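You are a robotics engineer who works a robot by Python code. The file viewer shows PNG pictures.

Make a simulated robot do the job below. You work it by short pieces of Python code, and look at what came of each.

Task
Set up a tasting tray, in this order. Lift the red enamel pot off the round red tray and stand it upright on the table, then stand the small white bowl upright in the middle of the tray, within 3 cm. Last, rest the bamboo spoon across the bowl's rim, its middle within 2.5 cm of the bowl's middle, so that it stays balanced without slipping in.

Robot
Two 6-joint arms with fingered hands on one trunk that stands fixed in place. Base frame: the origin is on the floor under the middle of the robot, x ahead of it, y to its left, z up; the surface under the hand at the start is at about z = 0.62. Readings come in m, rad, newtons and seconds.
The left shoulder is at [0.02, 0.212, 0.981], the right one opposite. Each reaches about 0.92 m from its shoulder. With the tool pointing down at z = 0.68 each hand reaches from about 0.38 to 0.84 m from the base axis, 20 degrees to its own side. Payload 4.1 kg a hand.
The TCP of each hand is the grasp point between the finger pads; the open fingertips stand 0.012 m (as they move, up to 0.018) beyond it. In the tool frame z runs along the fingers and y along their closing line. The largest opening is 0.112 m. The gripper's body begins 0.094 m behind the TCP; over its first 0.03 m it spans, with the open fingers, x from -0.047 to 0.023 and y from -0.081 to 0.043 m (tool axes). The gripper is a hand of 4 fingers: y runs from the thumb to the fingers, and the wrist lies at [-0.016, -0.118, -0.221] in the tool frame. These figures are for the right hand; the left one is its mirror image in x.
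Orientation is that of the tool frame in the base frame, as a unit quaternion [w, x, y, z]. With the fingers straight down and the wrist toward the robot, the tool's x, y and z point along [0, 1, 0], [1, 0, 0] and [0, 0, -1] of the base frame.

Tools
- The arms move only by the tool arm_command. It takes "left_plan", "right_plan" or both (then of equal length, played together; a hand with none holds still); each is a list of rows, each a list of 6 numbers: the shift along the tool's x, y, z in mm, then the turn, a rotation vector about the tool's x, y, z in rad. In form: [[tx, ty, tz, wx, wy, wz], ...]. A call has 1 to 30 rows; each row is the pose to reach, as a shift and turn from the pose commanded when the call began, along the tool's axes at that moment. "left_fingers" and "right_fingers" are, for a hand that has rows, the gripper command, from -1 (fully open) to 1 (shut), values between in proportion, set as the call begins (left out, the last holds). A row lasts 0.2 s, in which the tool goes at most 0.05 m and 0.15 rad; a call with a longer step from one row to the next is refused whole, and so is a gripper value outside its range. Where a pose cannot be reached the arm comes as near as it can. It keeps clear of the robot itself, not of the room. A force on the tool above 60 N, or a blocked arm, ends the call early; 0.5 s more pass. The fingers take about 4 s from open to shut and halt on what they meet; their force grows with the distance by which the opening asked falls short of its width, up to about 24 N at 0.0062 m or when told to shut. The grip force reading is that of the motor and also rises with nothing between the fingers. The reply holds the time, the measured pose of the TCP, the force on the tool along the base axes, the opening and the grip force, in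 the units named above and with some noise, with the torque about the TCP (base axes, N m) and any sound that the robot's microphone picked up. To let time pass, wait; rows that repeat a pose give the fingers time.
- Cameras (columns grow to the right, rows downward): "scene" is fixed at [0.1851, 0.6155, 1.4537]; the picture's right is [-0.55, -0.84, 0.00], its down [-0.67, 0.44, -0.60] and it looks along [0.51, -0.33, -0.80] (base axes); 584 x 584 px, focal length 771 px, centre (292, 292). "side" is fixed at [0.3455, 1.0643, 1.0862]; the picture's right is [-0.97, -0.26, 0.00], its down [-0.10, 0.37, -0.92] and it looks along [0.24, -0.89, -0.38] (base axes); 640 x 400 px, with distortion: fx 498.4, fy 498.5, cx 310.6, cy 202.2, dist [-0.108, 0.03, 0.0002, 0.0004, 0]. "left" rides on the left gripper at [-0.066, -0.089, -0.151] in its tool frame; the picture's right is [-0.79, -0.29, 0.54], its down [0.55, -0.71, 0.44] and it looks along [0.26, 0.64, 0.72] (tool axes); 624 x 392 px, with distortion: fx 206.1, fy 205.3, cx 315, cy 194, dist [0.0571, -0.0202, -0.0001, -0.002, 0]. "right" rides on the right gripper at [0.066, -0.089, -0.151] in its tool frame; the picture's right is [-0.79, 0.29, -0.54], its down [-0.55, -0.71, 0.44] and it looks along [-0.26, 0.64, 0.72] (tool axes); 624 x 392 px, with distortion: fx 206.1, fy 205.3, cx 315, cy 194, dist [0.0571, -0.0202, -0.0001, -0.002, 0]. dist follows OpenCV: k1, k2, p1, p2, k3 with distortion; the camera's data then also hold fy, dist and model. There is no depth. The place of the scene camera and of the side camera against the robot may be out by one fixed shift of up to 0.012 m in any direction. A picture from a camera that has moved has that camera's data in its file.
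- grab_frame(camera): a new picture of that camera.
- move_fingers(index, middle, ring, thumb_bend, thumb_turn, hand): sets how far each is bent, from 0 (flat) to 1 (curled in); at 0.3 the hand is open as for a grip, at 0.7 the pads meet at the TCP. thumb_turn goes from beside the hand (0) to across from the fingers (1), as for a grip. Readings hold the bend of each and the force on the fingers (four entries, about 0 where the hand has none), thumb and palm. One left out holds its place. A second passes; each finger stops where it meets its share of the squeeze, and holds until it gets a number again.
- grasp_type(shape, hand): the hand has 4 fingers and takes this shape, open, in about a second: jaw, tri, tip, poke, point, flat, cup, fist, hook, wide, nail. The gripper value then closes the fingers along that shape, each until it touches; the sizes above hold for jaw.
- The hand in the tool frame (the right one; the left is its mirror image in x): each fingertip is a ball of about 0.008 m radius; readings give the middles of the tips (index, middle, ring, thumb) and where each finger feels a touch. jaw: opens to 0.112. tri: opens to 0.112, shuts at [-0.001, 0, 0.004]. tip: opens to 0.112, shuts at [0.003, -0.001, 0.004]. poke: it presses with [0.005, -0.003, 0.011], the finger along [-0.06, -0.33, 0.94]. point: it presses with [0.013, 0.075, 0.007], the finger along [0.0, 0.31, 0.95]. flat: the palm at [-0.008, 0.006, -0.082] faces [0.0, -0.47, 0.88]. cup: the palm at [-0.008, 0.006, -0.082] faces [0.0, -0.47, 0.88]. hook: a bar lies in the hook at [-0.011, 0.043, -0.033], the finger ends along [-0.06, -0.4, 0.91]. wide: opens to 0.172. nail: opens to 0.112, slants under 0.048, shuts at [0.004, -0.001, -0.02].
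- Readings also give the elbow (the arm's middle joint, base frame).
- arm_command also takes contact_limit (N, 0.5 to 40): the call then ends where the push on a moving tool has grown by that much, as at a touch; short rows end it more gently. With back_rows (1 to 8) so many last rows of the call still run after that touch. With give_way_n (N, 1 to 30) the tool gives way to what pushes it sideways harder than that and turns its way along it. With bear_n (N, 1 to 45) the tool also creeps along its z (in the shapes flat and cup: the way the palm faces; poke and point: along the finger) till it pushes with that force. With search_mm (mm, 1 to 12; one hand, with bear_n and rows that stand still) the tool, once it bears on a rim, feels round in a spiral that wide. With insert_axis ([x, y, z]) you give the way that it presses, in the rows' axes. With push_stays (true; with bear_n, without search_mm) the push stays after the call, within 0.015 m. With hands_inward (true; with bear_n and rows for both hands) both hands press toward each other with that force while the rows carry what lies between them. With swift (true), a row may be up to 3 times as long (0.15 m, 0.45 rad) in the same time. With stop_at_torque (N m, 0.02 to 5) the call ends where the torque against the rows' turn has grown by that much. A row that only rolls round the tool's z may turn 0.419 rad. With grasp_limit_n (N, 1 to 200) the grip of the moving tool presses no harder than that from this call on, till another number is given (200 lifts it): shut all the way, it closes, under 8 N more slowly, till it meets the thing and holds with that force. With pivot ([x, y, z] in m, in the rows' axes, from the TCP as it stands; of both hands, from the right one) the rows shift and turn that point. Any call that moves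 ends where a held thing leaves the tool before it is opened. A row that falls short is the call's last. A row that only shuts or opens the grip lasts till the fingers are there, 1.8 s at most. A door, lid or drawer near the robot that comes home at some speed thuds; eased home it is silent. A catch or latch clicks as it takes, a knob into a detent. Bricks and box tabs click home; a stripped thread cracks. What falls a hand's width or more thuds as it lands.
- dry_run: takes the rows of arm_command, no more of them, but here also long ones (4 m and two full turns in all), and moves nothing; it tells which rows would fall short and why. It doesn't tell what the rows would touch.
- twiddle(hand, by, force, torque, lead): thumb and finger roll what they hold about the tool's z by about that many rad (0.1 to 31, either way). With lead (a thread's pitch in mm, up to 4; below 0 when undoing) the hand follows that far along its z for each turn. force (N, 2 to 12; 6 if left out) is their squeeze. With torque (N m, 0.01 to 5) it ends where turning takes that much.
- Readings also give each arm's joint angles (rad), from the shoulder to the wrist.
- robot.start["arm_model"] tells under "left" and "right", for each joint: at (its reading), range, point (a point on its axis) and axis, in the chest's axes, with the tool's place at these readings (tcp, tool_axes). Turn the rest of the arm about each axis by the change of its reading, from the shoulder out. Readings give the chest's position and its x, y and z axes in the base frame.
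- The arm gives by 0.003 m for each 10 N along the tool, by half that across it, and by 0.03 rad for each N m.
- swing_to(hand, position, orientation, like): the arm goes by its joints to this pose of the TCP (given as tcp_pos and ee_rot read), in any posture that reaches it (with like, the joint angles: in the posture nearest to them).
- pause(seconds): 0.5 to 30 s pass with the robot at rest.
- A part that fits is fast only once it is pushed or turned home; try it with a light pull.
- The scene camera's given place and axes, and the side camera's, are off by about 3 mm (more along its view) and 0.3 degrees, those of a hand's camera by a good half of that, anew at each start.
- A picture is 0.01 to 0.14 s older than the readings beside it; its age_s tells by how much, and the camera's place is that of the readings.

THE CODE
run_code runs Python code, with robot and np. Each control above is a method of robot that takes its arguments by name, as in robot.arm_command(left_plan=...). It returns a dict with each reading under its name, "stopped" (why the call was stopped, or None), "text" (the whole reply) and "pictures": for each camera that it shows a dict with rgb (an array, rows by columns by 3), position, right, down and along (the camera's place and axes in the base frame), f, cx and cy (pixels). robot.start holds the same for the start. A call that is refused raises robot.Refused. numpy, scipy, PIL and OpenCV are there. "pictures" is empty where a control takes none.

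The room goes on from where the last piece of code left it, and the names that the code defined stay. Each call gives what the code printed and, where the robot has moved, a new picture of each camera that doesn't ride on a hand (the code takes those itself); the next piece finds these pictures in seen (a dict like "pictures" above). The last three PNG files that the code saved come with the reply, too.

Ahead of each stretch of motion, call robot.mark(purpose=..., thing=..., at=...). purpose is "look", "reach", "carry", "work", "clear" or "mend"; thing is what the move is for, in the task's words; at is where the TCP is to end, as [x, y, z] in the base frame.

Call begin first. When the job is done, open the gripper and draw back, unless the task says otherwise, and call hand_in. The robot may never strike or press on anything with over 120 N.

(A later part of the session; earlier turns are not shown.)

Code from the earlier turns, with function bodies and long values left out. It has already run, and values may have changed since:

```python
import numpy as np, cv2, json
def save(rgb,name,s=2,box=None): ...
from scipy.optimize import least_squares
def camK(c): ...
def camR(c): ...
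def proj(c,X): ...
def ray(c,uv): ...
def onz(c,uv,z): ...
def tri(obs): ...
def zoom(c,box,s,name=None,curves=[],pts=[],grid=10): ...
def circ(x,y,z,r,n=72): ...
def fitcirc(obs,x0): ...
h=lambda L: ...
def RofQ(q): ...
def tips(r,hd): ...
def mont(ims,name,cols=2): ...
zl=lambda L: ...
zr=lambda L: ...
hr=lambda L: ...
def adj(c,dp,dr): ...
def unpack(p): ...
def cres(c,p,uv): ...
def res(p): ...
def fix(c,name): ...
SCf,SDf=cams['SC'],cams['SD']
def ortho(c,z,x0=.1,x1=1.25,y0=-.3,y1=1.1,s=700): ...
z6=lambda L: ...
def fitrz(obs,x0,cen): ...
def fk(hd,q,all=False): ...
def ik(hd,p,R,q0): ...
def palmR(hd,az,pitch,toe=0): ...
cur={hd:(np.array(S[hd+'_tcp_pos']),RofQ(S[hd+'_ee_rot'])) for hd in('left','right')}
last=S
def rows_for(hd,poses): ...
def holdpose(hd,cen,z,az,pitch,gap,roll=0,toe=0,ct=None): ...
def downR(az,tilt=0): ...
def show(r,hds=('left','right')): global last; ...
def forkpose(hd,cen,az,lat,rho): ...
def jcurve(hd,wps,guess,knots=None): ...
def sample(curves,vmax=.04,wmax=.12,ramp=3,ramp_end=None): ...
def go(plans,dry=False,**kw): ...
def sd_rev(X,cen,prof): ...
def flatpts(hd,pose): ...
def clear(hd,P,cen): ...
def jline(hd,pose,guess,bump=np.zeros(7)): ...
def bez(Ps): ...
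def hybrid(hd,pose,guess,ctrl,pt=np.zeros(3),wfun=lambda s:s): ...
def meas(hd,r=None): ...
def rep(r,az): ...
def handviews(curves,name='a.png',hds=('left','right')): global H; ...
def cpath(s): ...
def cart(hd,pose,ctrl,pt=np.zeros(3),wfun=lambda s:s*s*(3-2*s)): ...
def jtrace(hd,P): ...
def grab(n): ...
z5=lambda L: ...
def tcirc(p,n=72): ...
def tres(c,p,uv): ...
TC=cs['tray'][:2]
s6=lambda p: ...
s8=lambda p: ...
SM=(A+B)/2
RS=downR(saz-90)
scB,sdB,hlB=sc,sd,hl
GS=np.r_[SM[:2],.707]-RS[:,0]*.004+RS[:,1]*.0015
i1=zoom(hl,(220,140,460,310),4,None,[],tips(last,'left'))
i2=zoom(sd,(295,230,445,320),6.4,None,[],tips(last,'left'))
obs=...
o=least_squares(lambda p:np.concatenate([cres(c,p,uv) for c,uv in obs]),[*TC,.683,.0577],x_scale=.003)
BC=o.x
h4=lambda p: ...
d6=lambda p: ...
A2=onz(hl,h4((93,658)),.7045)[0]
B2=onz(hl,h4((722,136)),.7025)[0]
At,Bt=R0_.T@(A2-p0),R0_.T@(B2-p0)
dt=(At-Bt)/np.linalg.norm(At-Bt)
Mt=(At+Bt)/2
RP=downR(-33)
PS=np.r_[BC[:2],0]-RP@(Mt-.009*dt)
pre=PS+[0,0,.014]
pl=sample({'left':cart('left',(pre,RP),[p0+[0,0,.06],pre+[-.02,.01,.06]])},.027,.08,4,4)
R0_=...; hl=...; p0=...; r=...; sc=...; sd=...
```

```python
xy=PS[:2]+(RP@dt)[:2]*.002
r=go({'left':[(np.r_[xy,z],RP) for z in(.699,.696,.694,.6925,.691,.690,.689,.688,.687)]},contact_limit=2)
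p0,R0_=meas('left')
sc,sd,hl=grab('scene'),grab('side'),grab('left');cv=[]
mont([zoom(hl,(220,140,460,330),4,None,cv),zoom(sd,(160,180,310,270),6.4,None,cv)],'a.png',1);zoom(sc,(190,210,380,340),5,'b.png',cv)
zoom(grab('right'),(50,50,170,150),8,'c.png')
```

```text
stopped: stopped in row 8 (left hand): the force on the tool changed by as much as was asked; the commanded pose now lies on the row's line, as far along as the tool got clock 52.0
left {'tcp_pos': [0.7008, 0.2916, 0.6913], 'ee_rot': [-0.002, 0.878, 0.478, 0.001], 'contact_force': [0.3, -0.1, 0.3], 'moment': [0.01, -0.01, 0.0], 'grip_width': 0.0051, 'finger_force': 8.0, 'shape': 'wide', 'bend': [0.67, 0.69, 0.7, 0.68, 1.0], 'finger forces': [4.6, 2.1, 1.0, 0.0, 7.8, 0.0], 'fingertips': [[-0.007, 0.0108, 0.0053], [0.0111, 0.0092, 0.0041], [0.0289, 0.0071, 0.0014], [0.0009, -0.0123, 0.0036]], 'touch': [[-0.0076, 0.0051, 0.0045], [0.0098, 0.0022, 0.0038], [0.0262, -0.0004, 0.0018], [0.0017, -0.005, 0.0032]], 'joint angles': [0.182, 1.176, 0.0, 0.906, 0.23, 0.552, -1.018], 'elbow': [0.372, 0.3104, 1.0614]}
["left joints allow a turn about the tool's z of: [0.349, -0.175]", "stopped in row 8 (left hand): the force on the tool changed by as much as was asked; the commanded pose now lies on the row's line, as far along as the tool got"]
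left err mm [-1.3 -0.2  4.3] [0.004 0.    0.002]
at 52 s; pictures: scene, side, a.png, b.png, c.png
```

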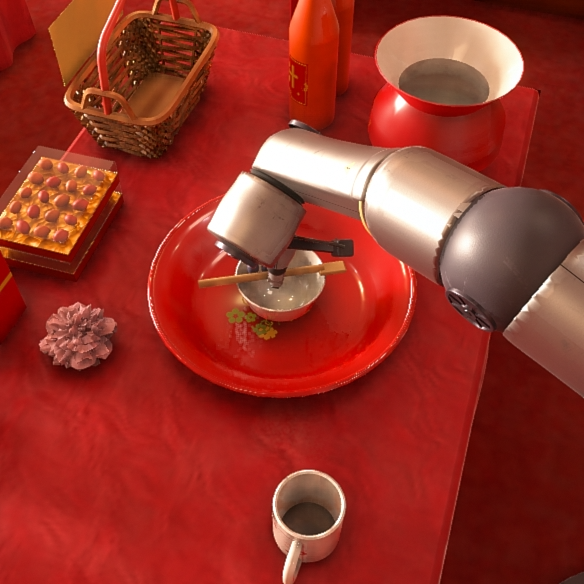

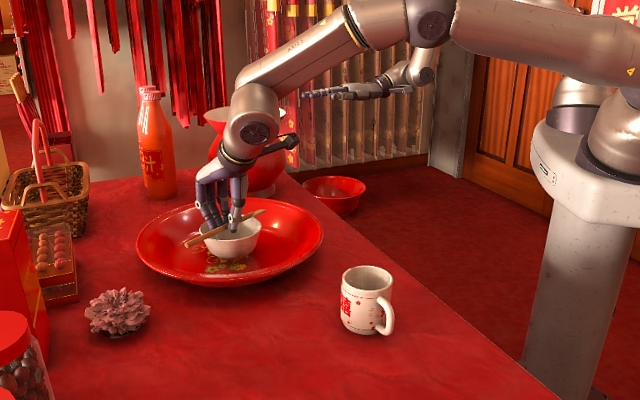

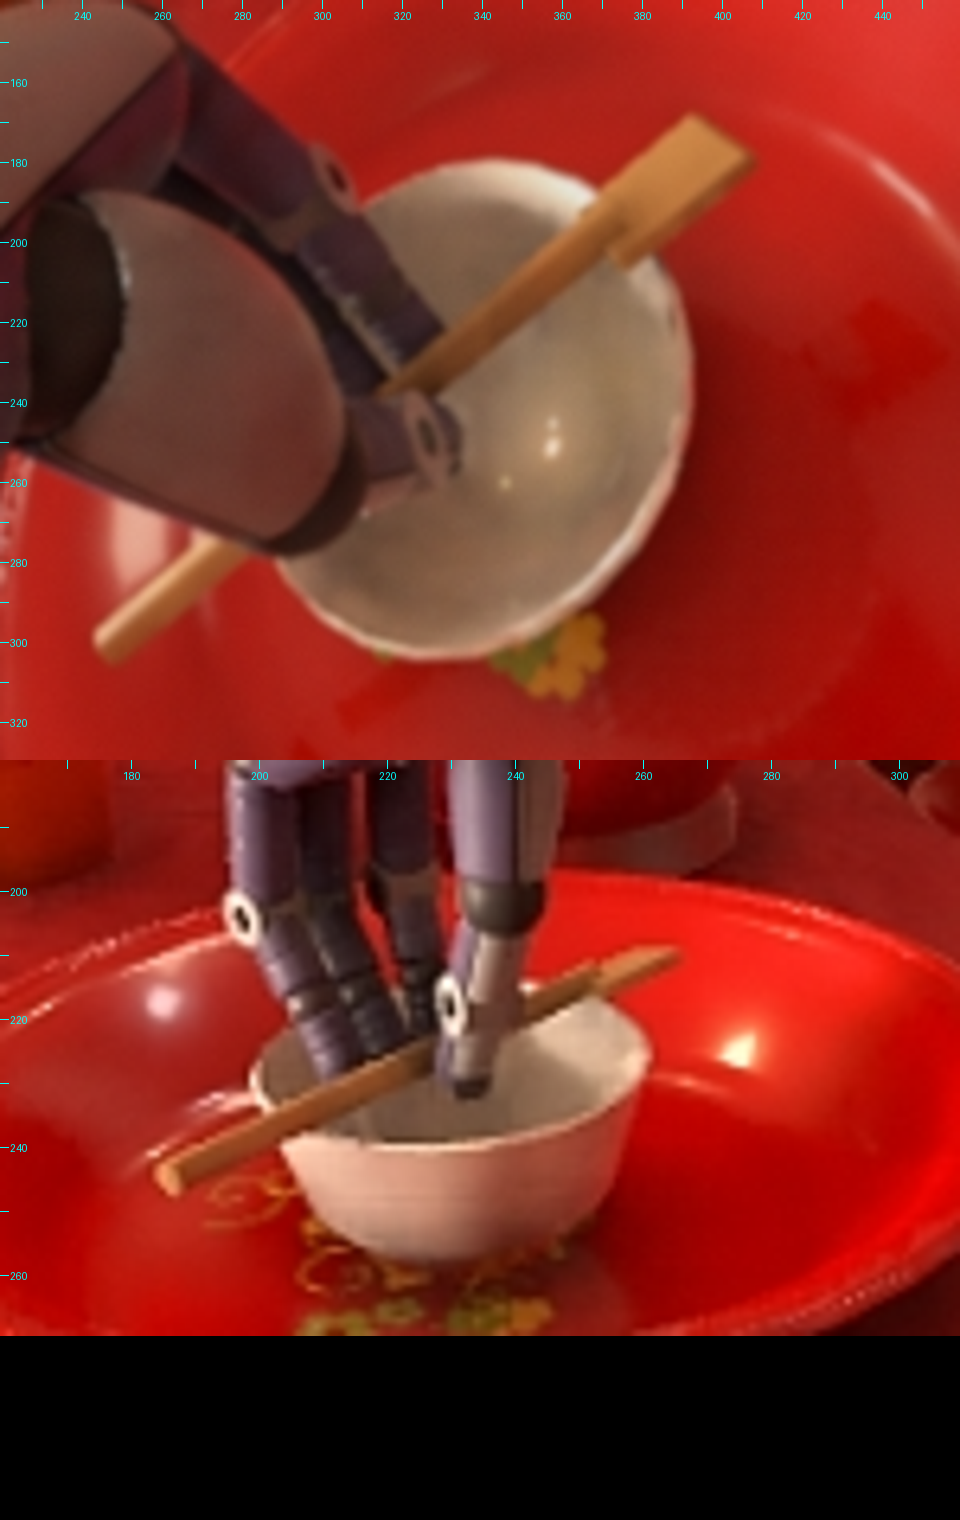

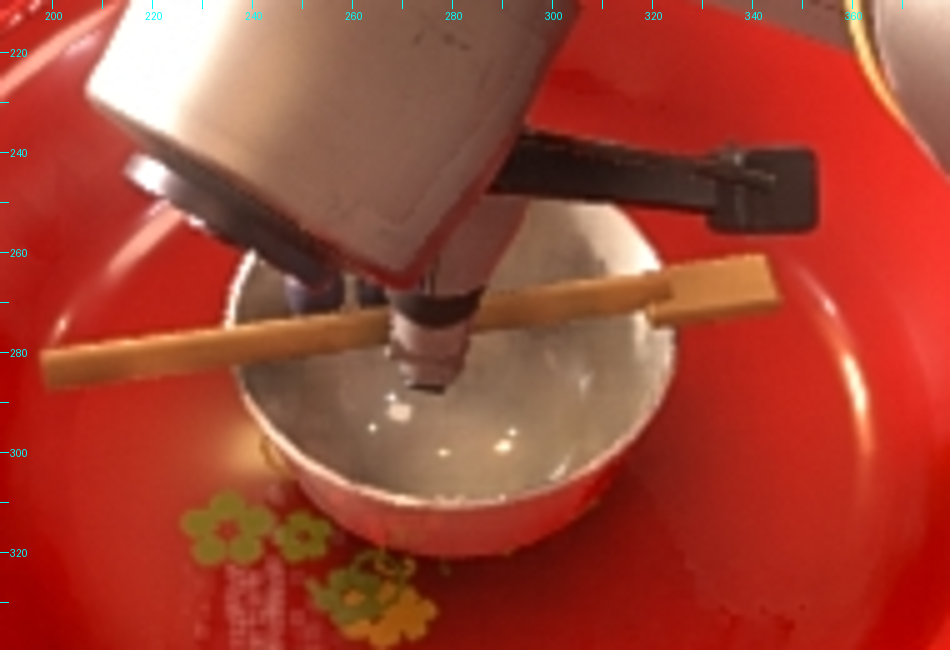

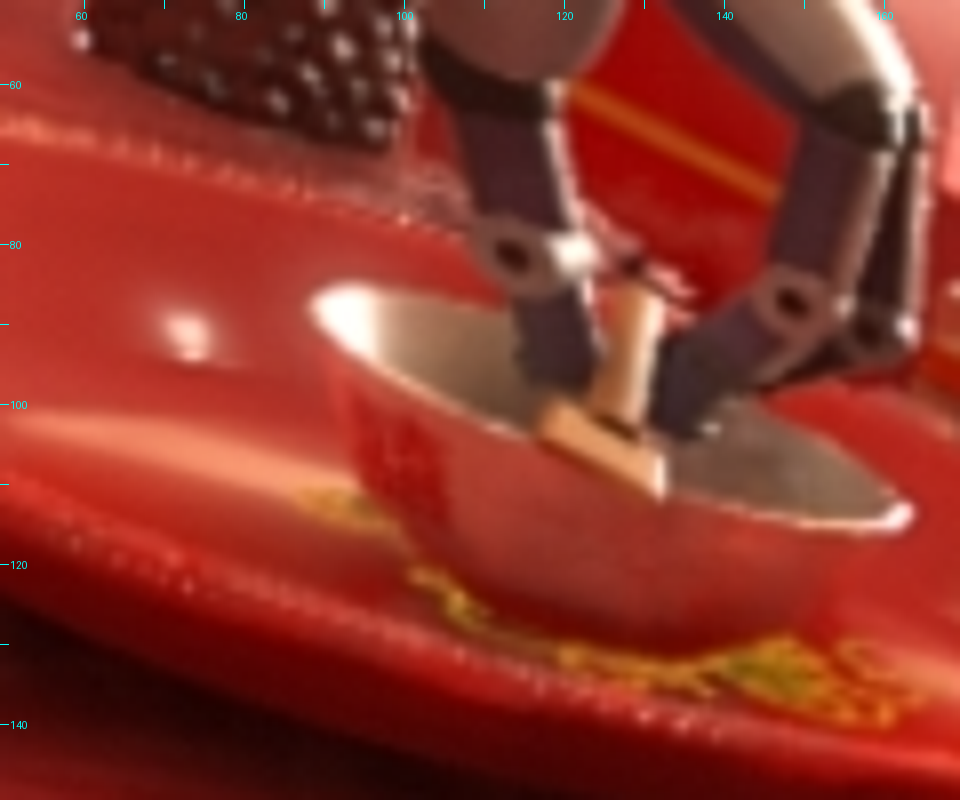

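```python
END=np.array([.50,.33,.86])
robot.mark(purpose='clear',thing='bamboo spoon',at=END.tolist())
r=robot.arm_command(left_plan=[[0]*6],left_fingers=.6);show(r,('left',));cur['left']=meas('left');p0,R0_=cur['left']
i1=zoom(grab('left'),(220,140,460,330),4)
if max(r['left_finger forces'])<.5:
    r=go({'left':[(p0+[0,0,d],R0_) for d in(.006,.018,.034)]});cur['left']=meas('left');p0,R0_=cur['left']
    pl=sample({'left':cart('left',(END,R0_),[p0+[-.02,0,.09]])},.038,.1,2,3)
    if 'every row is in reach' in go(pl,dry=True)['text']:
        r=go(pl,left_fingers=-.3)
sc,sd,hl,hr_=grab('scene'),grab('side'),grab('left'),grab('right')
mont([i1,zoom(hr_,(50,50,170,150),7)],'a.png',1)
mont([zoom(sc,(190,210,380,340),5),zoom(sd,(160,180,310,270),6.4)],'b.png',1)
```

```text
stopped: None clock 53.5
left {'tcp_pos': [0.7008, 0.2916, 0.691], 'ee_rot': [-0.002, 0.878, 0.478, 0.001], 'contact_force': [-0.9, -0.3, 0.1], 'mean force': [0.1, 0.18, 0.43], 'moment': [0.01, -0.01, 0.0], 'grip_width': 0.0339, 'finger_force': 0.1, 'shape': 'wide', 'bend': [0.58, 0.58, 0.57, 0.58, 1.0], 'finger forces': [0.0, 0.1, 0.0, 0.1, 0.0, 0.0], 'fingertips': [[-0.0083, 0.0252, 0.004], [0.0112, 0.0242, 0.0036], [0.0311, 0.0266, 0.0004], [-0.0001, -0.0265, 0.0039]], 'joint angles': [0.182, 1.178, 0.0, 0.906, 0.23, 0.552, -1.018], 'elbow': [0.372, 0.3104, 1.0614]}
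["left joints allow a turn about the tool's z of: [0.349, -0.175]"]
stopped: None clock 54.6
left {'tcp_pos': [0.7041, 0.292, 0.7262], 'ee_rot': [-0.003, 0.878, 0.478, 0.001], 'contact_force': [-0.1, 0.7, -0.5], 'moment': [-0.03, 0.0, 0.0], 'grip_width': 0.0345, 'finger_force': 0.1, 'shape': 'wide', 'bend': [0.58, 0.58, 0.57, 0.59, 1.0], 'finger forces': [0.0, 0.1, 0.0, 0.0, 0.0, 0.0], 'fingertips': [[-0.0083, 0.0252, 0.004], [0.0112, 0.0242, 0.0036], [0.0311, 0.0266, 0.0004], [-0.0001, -0.0265, 0.0039]], 'joint angles': [0.162, 1.115, 0.0, 0.935, 0.202, 0.579, -0.972], 'elbow': [0.3692, 0.3099, 1.0833]}
["left joints allow a turn about the tool's z of: [0.349, -0.175]"]
left err mm [3.3 0.4 1.2] [0.002 0.001 0.   ]
every row is in reach
left fingertips at the last pose, as now bent (base frame): [[0.515, 0.311, 0.855], [0.524, 0.328, 0.855], [0.537, 0.343, 0.859], [0.476, 0.346, 0.855]]
stopped: None clock 56.9
left {'tcp_pos': [0.4987, 0.3297, 0.8582], 'ee_rot': [-0.003, 0.878, 0.478, 0.002], 'contact_force': [-0.4, 0.1, -0.5], 'moment': [-0.01, 0.0, -0.02], 'grip_width': 0.1134, 'finger_force': 0.1, 'shape': 'wide', 'bend': [0.31, 0.3, 0.3, 0.33, 0.97], 'finger forces': [0.1, 0.0, 0.0, 0.0, 0.0, 0.0], 'fingertips': [[-0.0119, 0.0628, 0.0033], [0.0113, 0.064, 0.005], [0.0339, 0.0623, 0.0013], [-0.0004, -0.0628, 0.0023]], 'joint angles': [0.227, 0.415, 0.0, 1.831, 0.368, 0.403, -1.201], 'elbow': [0.201, 0.3629, 1.2743]}
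["left joints allow a turn about the tool's z of: [2.443, -0.175]"]
left err mm [-1.3 -0.3 -1.8] [ 0.001 -0.002 -0.   ]
at 57 s; pictures: scene, side, a.png, b.png
```

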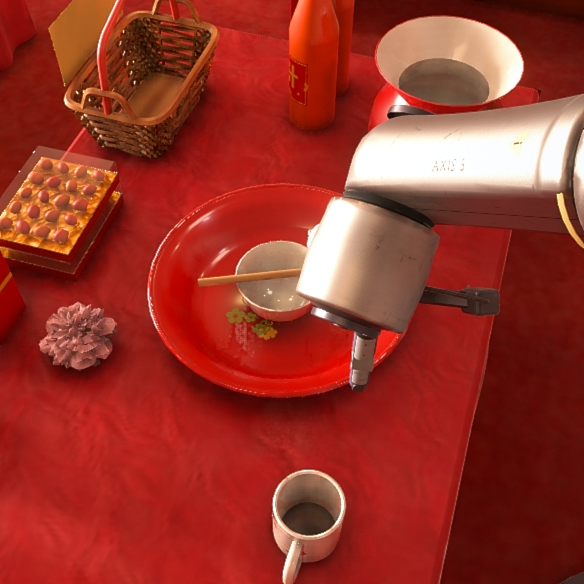

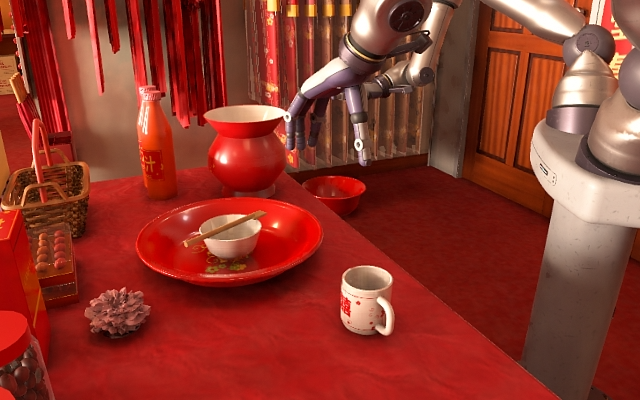

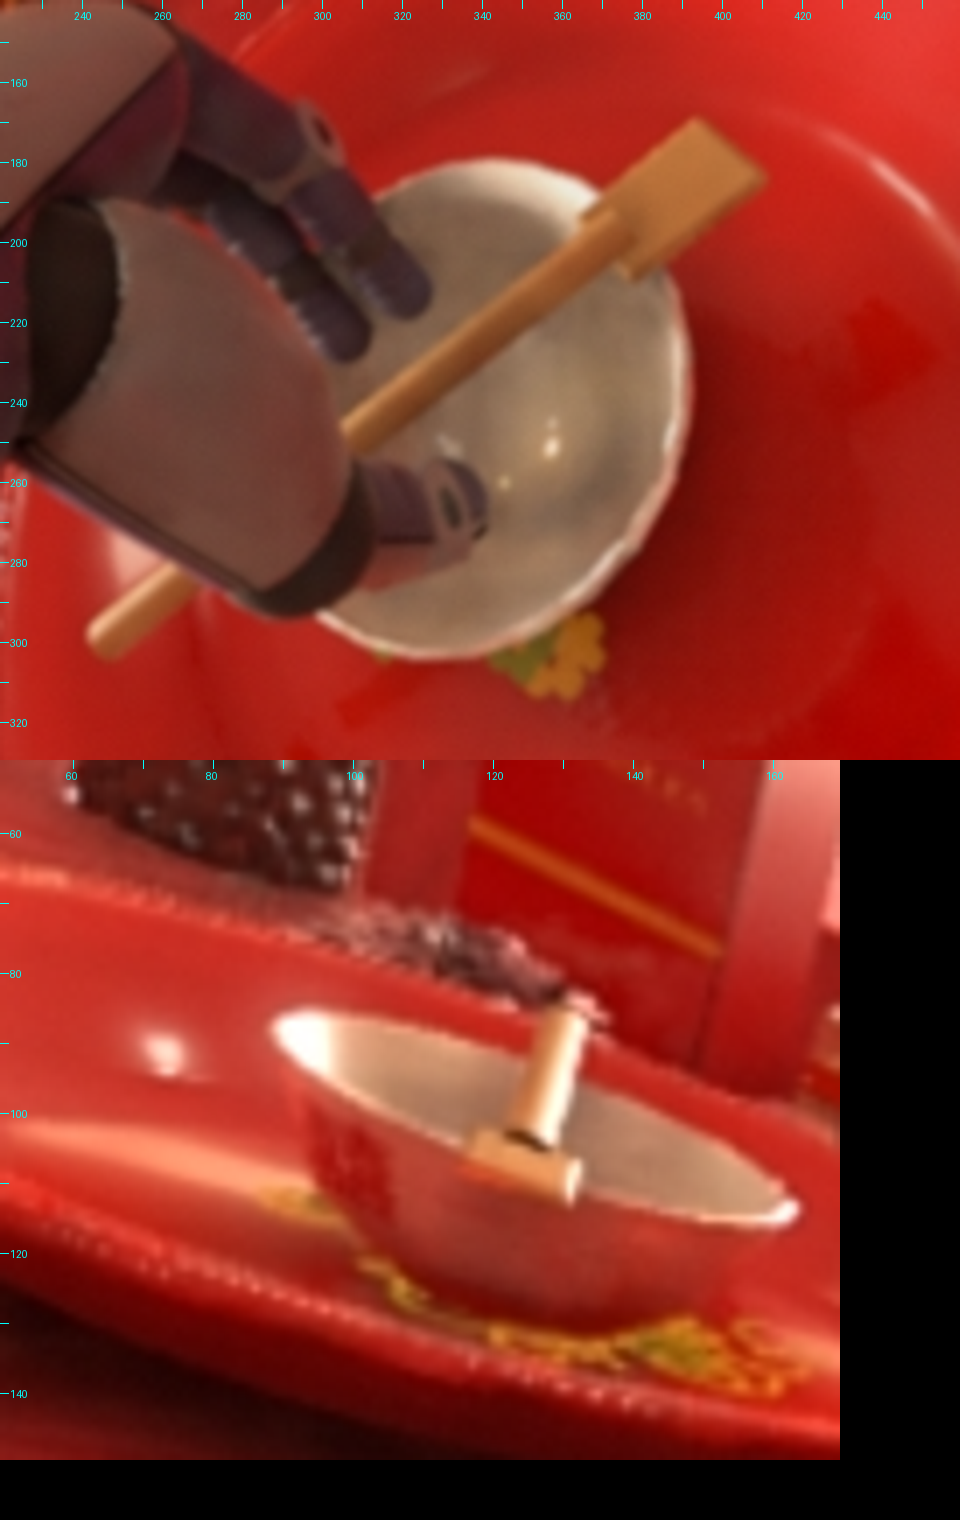

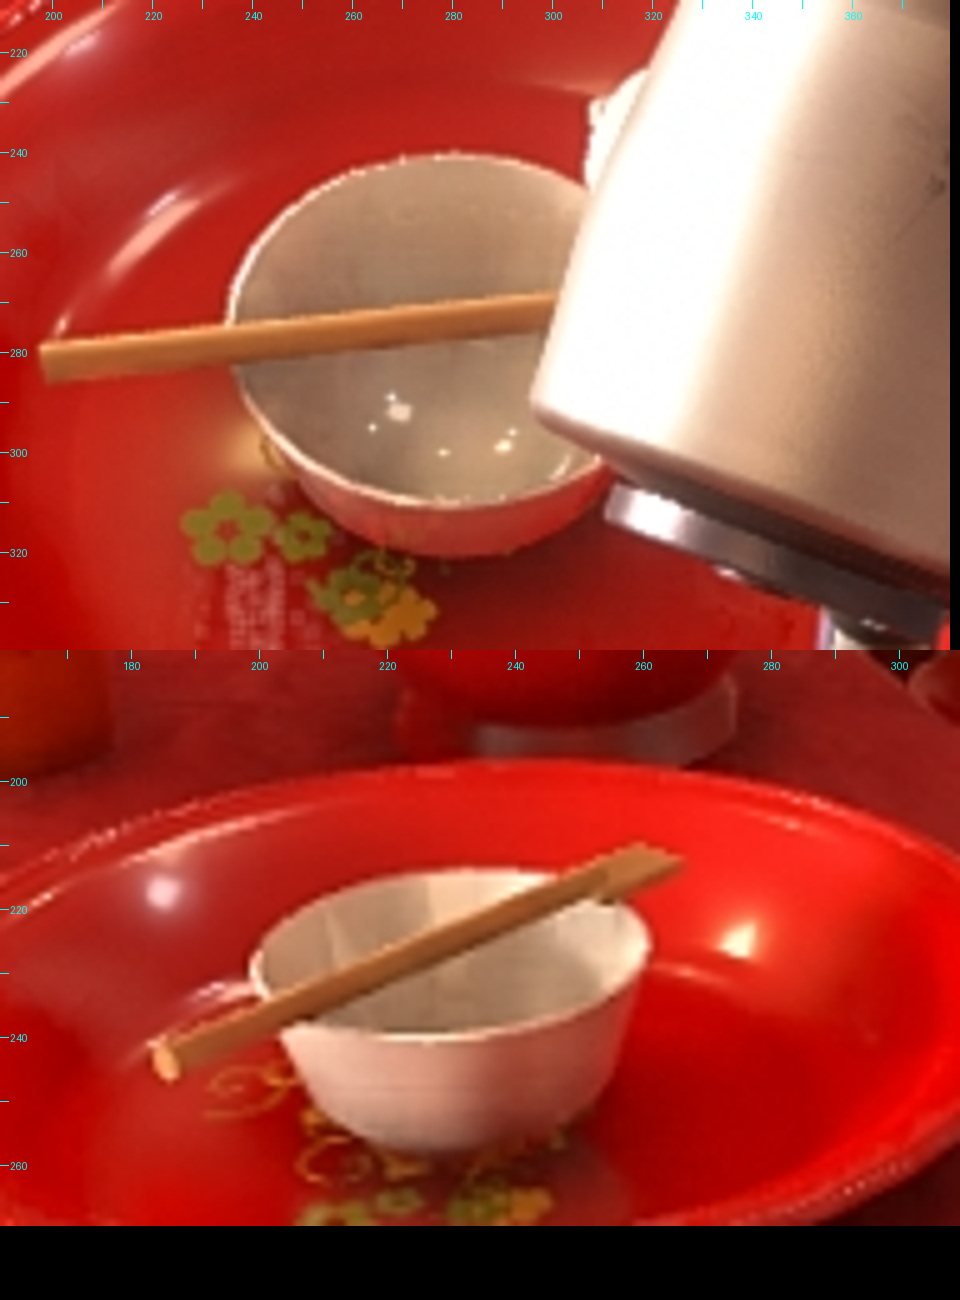

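```python
d7=lambda p:(np.array(p)-[0,650])/6.4+[159.5,179.5];r7=lambda p:(np.array(p)-[0,760])/7+[49.5,49.5]
A3=tri([(sc,np.array((42,364))/5+[189.5,209.5]),(sd,d7((166,1060))),(hr_,r7((565,1017)))]);B3=tri([(sd,d7((662,853))),(hr_,r7((520,1183)))])
M=(A3[0]+B3[0])/2;print(A3,B3,'length',np.linalg.norm(A3[0]-B3[0]))
print('spoon-bowl',np.linalg.norm(M[:2]-BC[:2]),'bowl-tray',np.linalg.norm(BC[:2]-TC))
sd2=grab('side');print('change',np.abs(cv2.GaussianBlur(sd2['rgb'].astype(float)-sd['rgb'],(3,3),0))[200:260,175:275].max())
mont([zoom(SDf,(0,60,520,400),2,grid=0),zoom(sd2,(0,60,520,400),2,grid=0)],'a.png',1);zoom(grab('left'),(0,0,624,392),2,'b.png',grid=0)
```

```text
(array([0.7436, 0.3817, 0.69  ]), [array([-0.1, -1.4]), array([-0.4, -0.2]), array([-1.2,  0.2])]) (array([0.6642, 0.2109, 0.6868]), [array([-0.4, -0.4]), array([-0.7,  0.3])]) length 0.18834112407367948
spoon-bowl 0.009576607189622222 bowl-tray 0.005583328343470199
change 2.125
at 57 s; pictures: a.png, b.png
```

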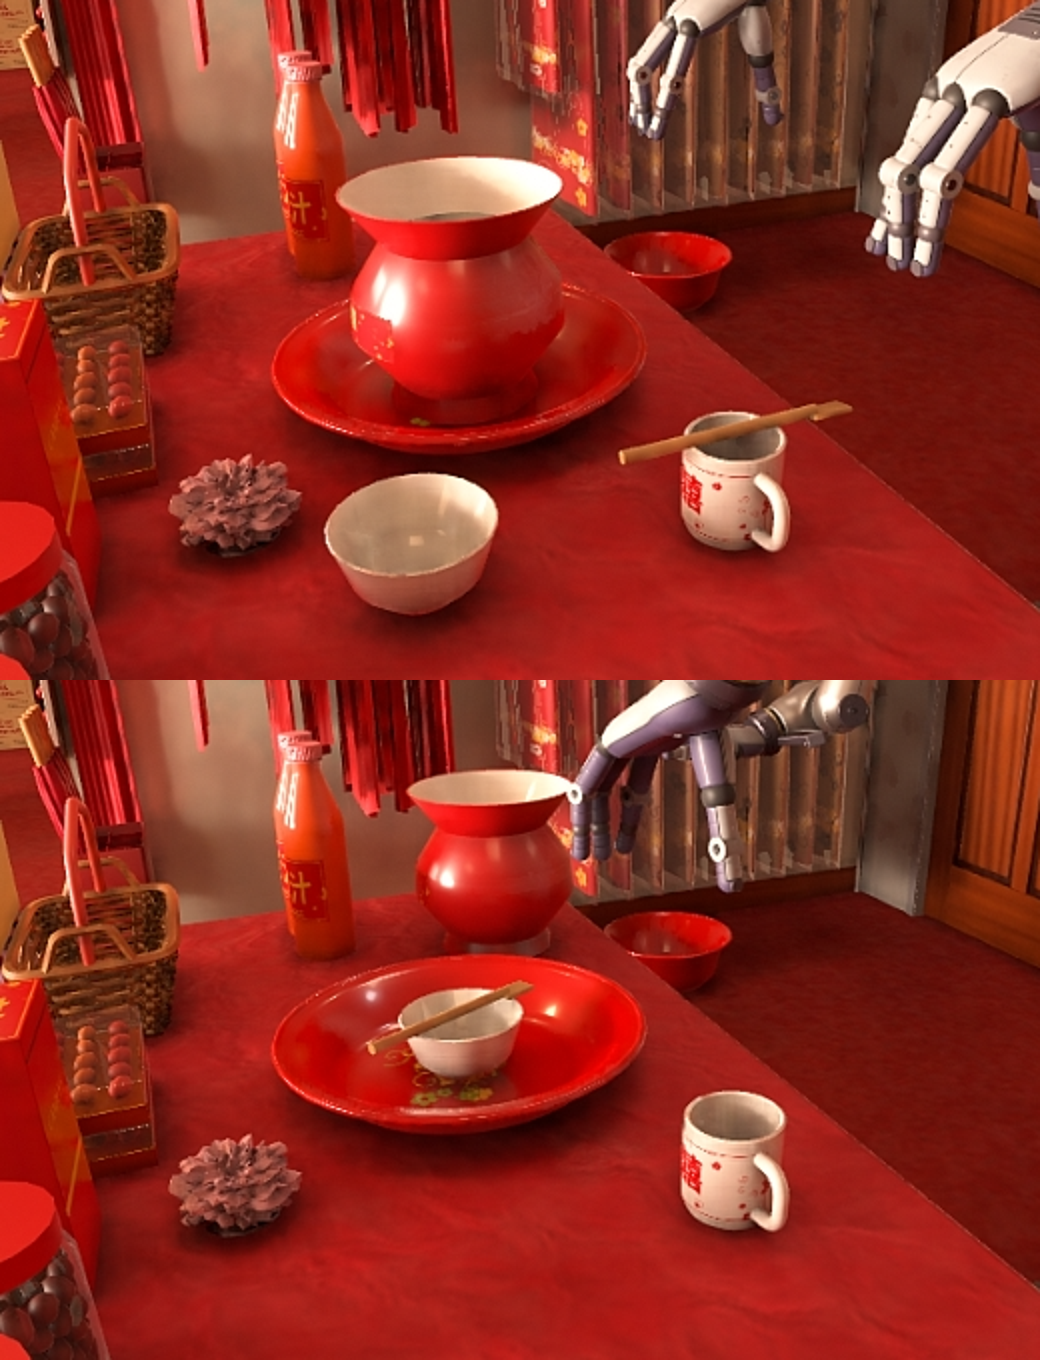

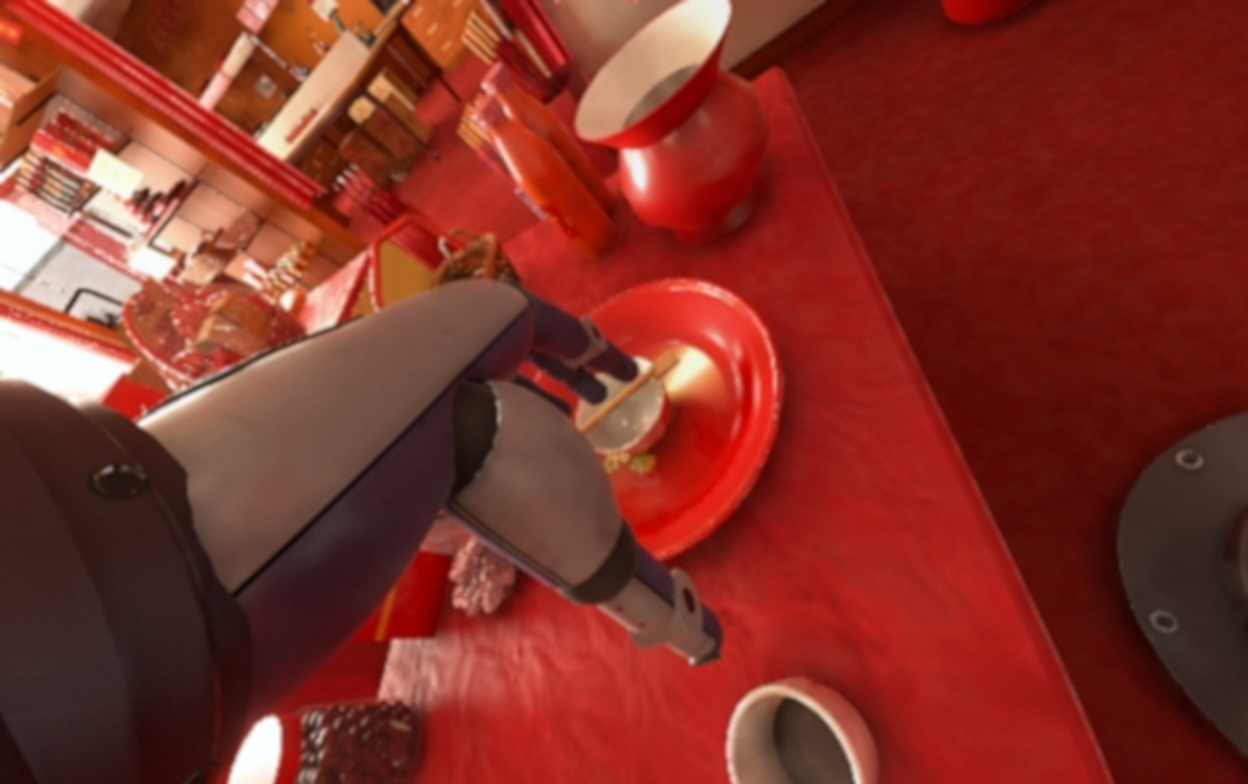

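Request:
hand_in()

```text
Handed in.
```

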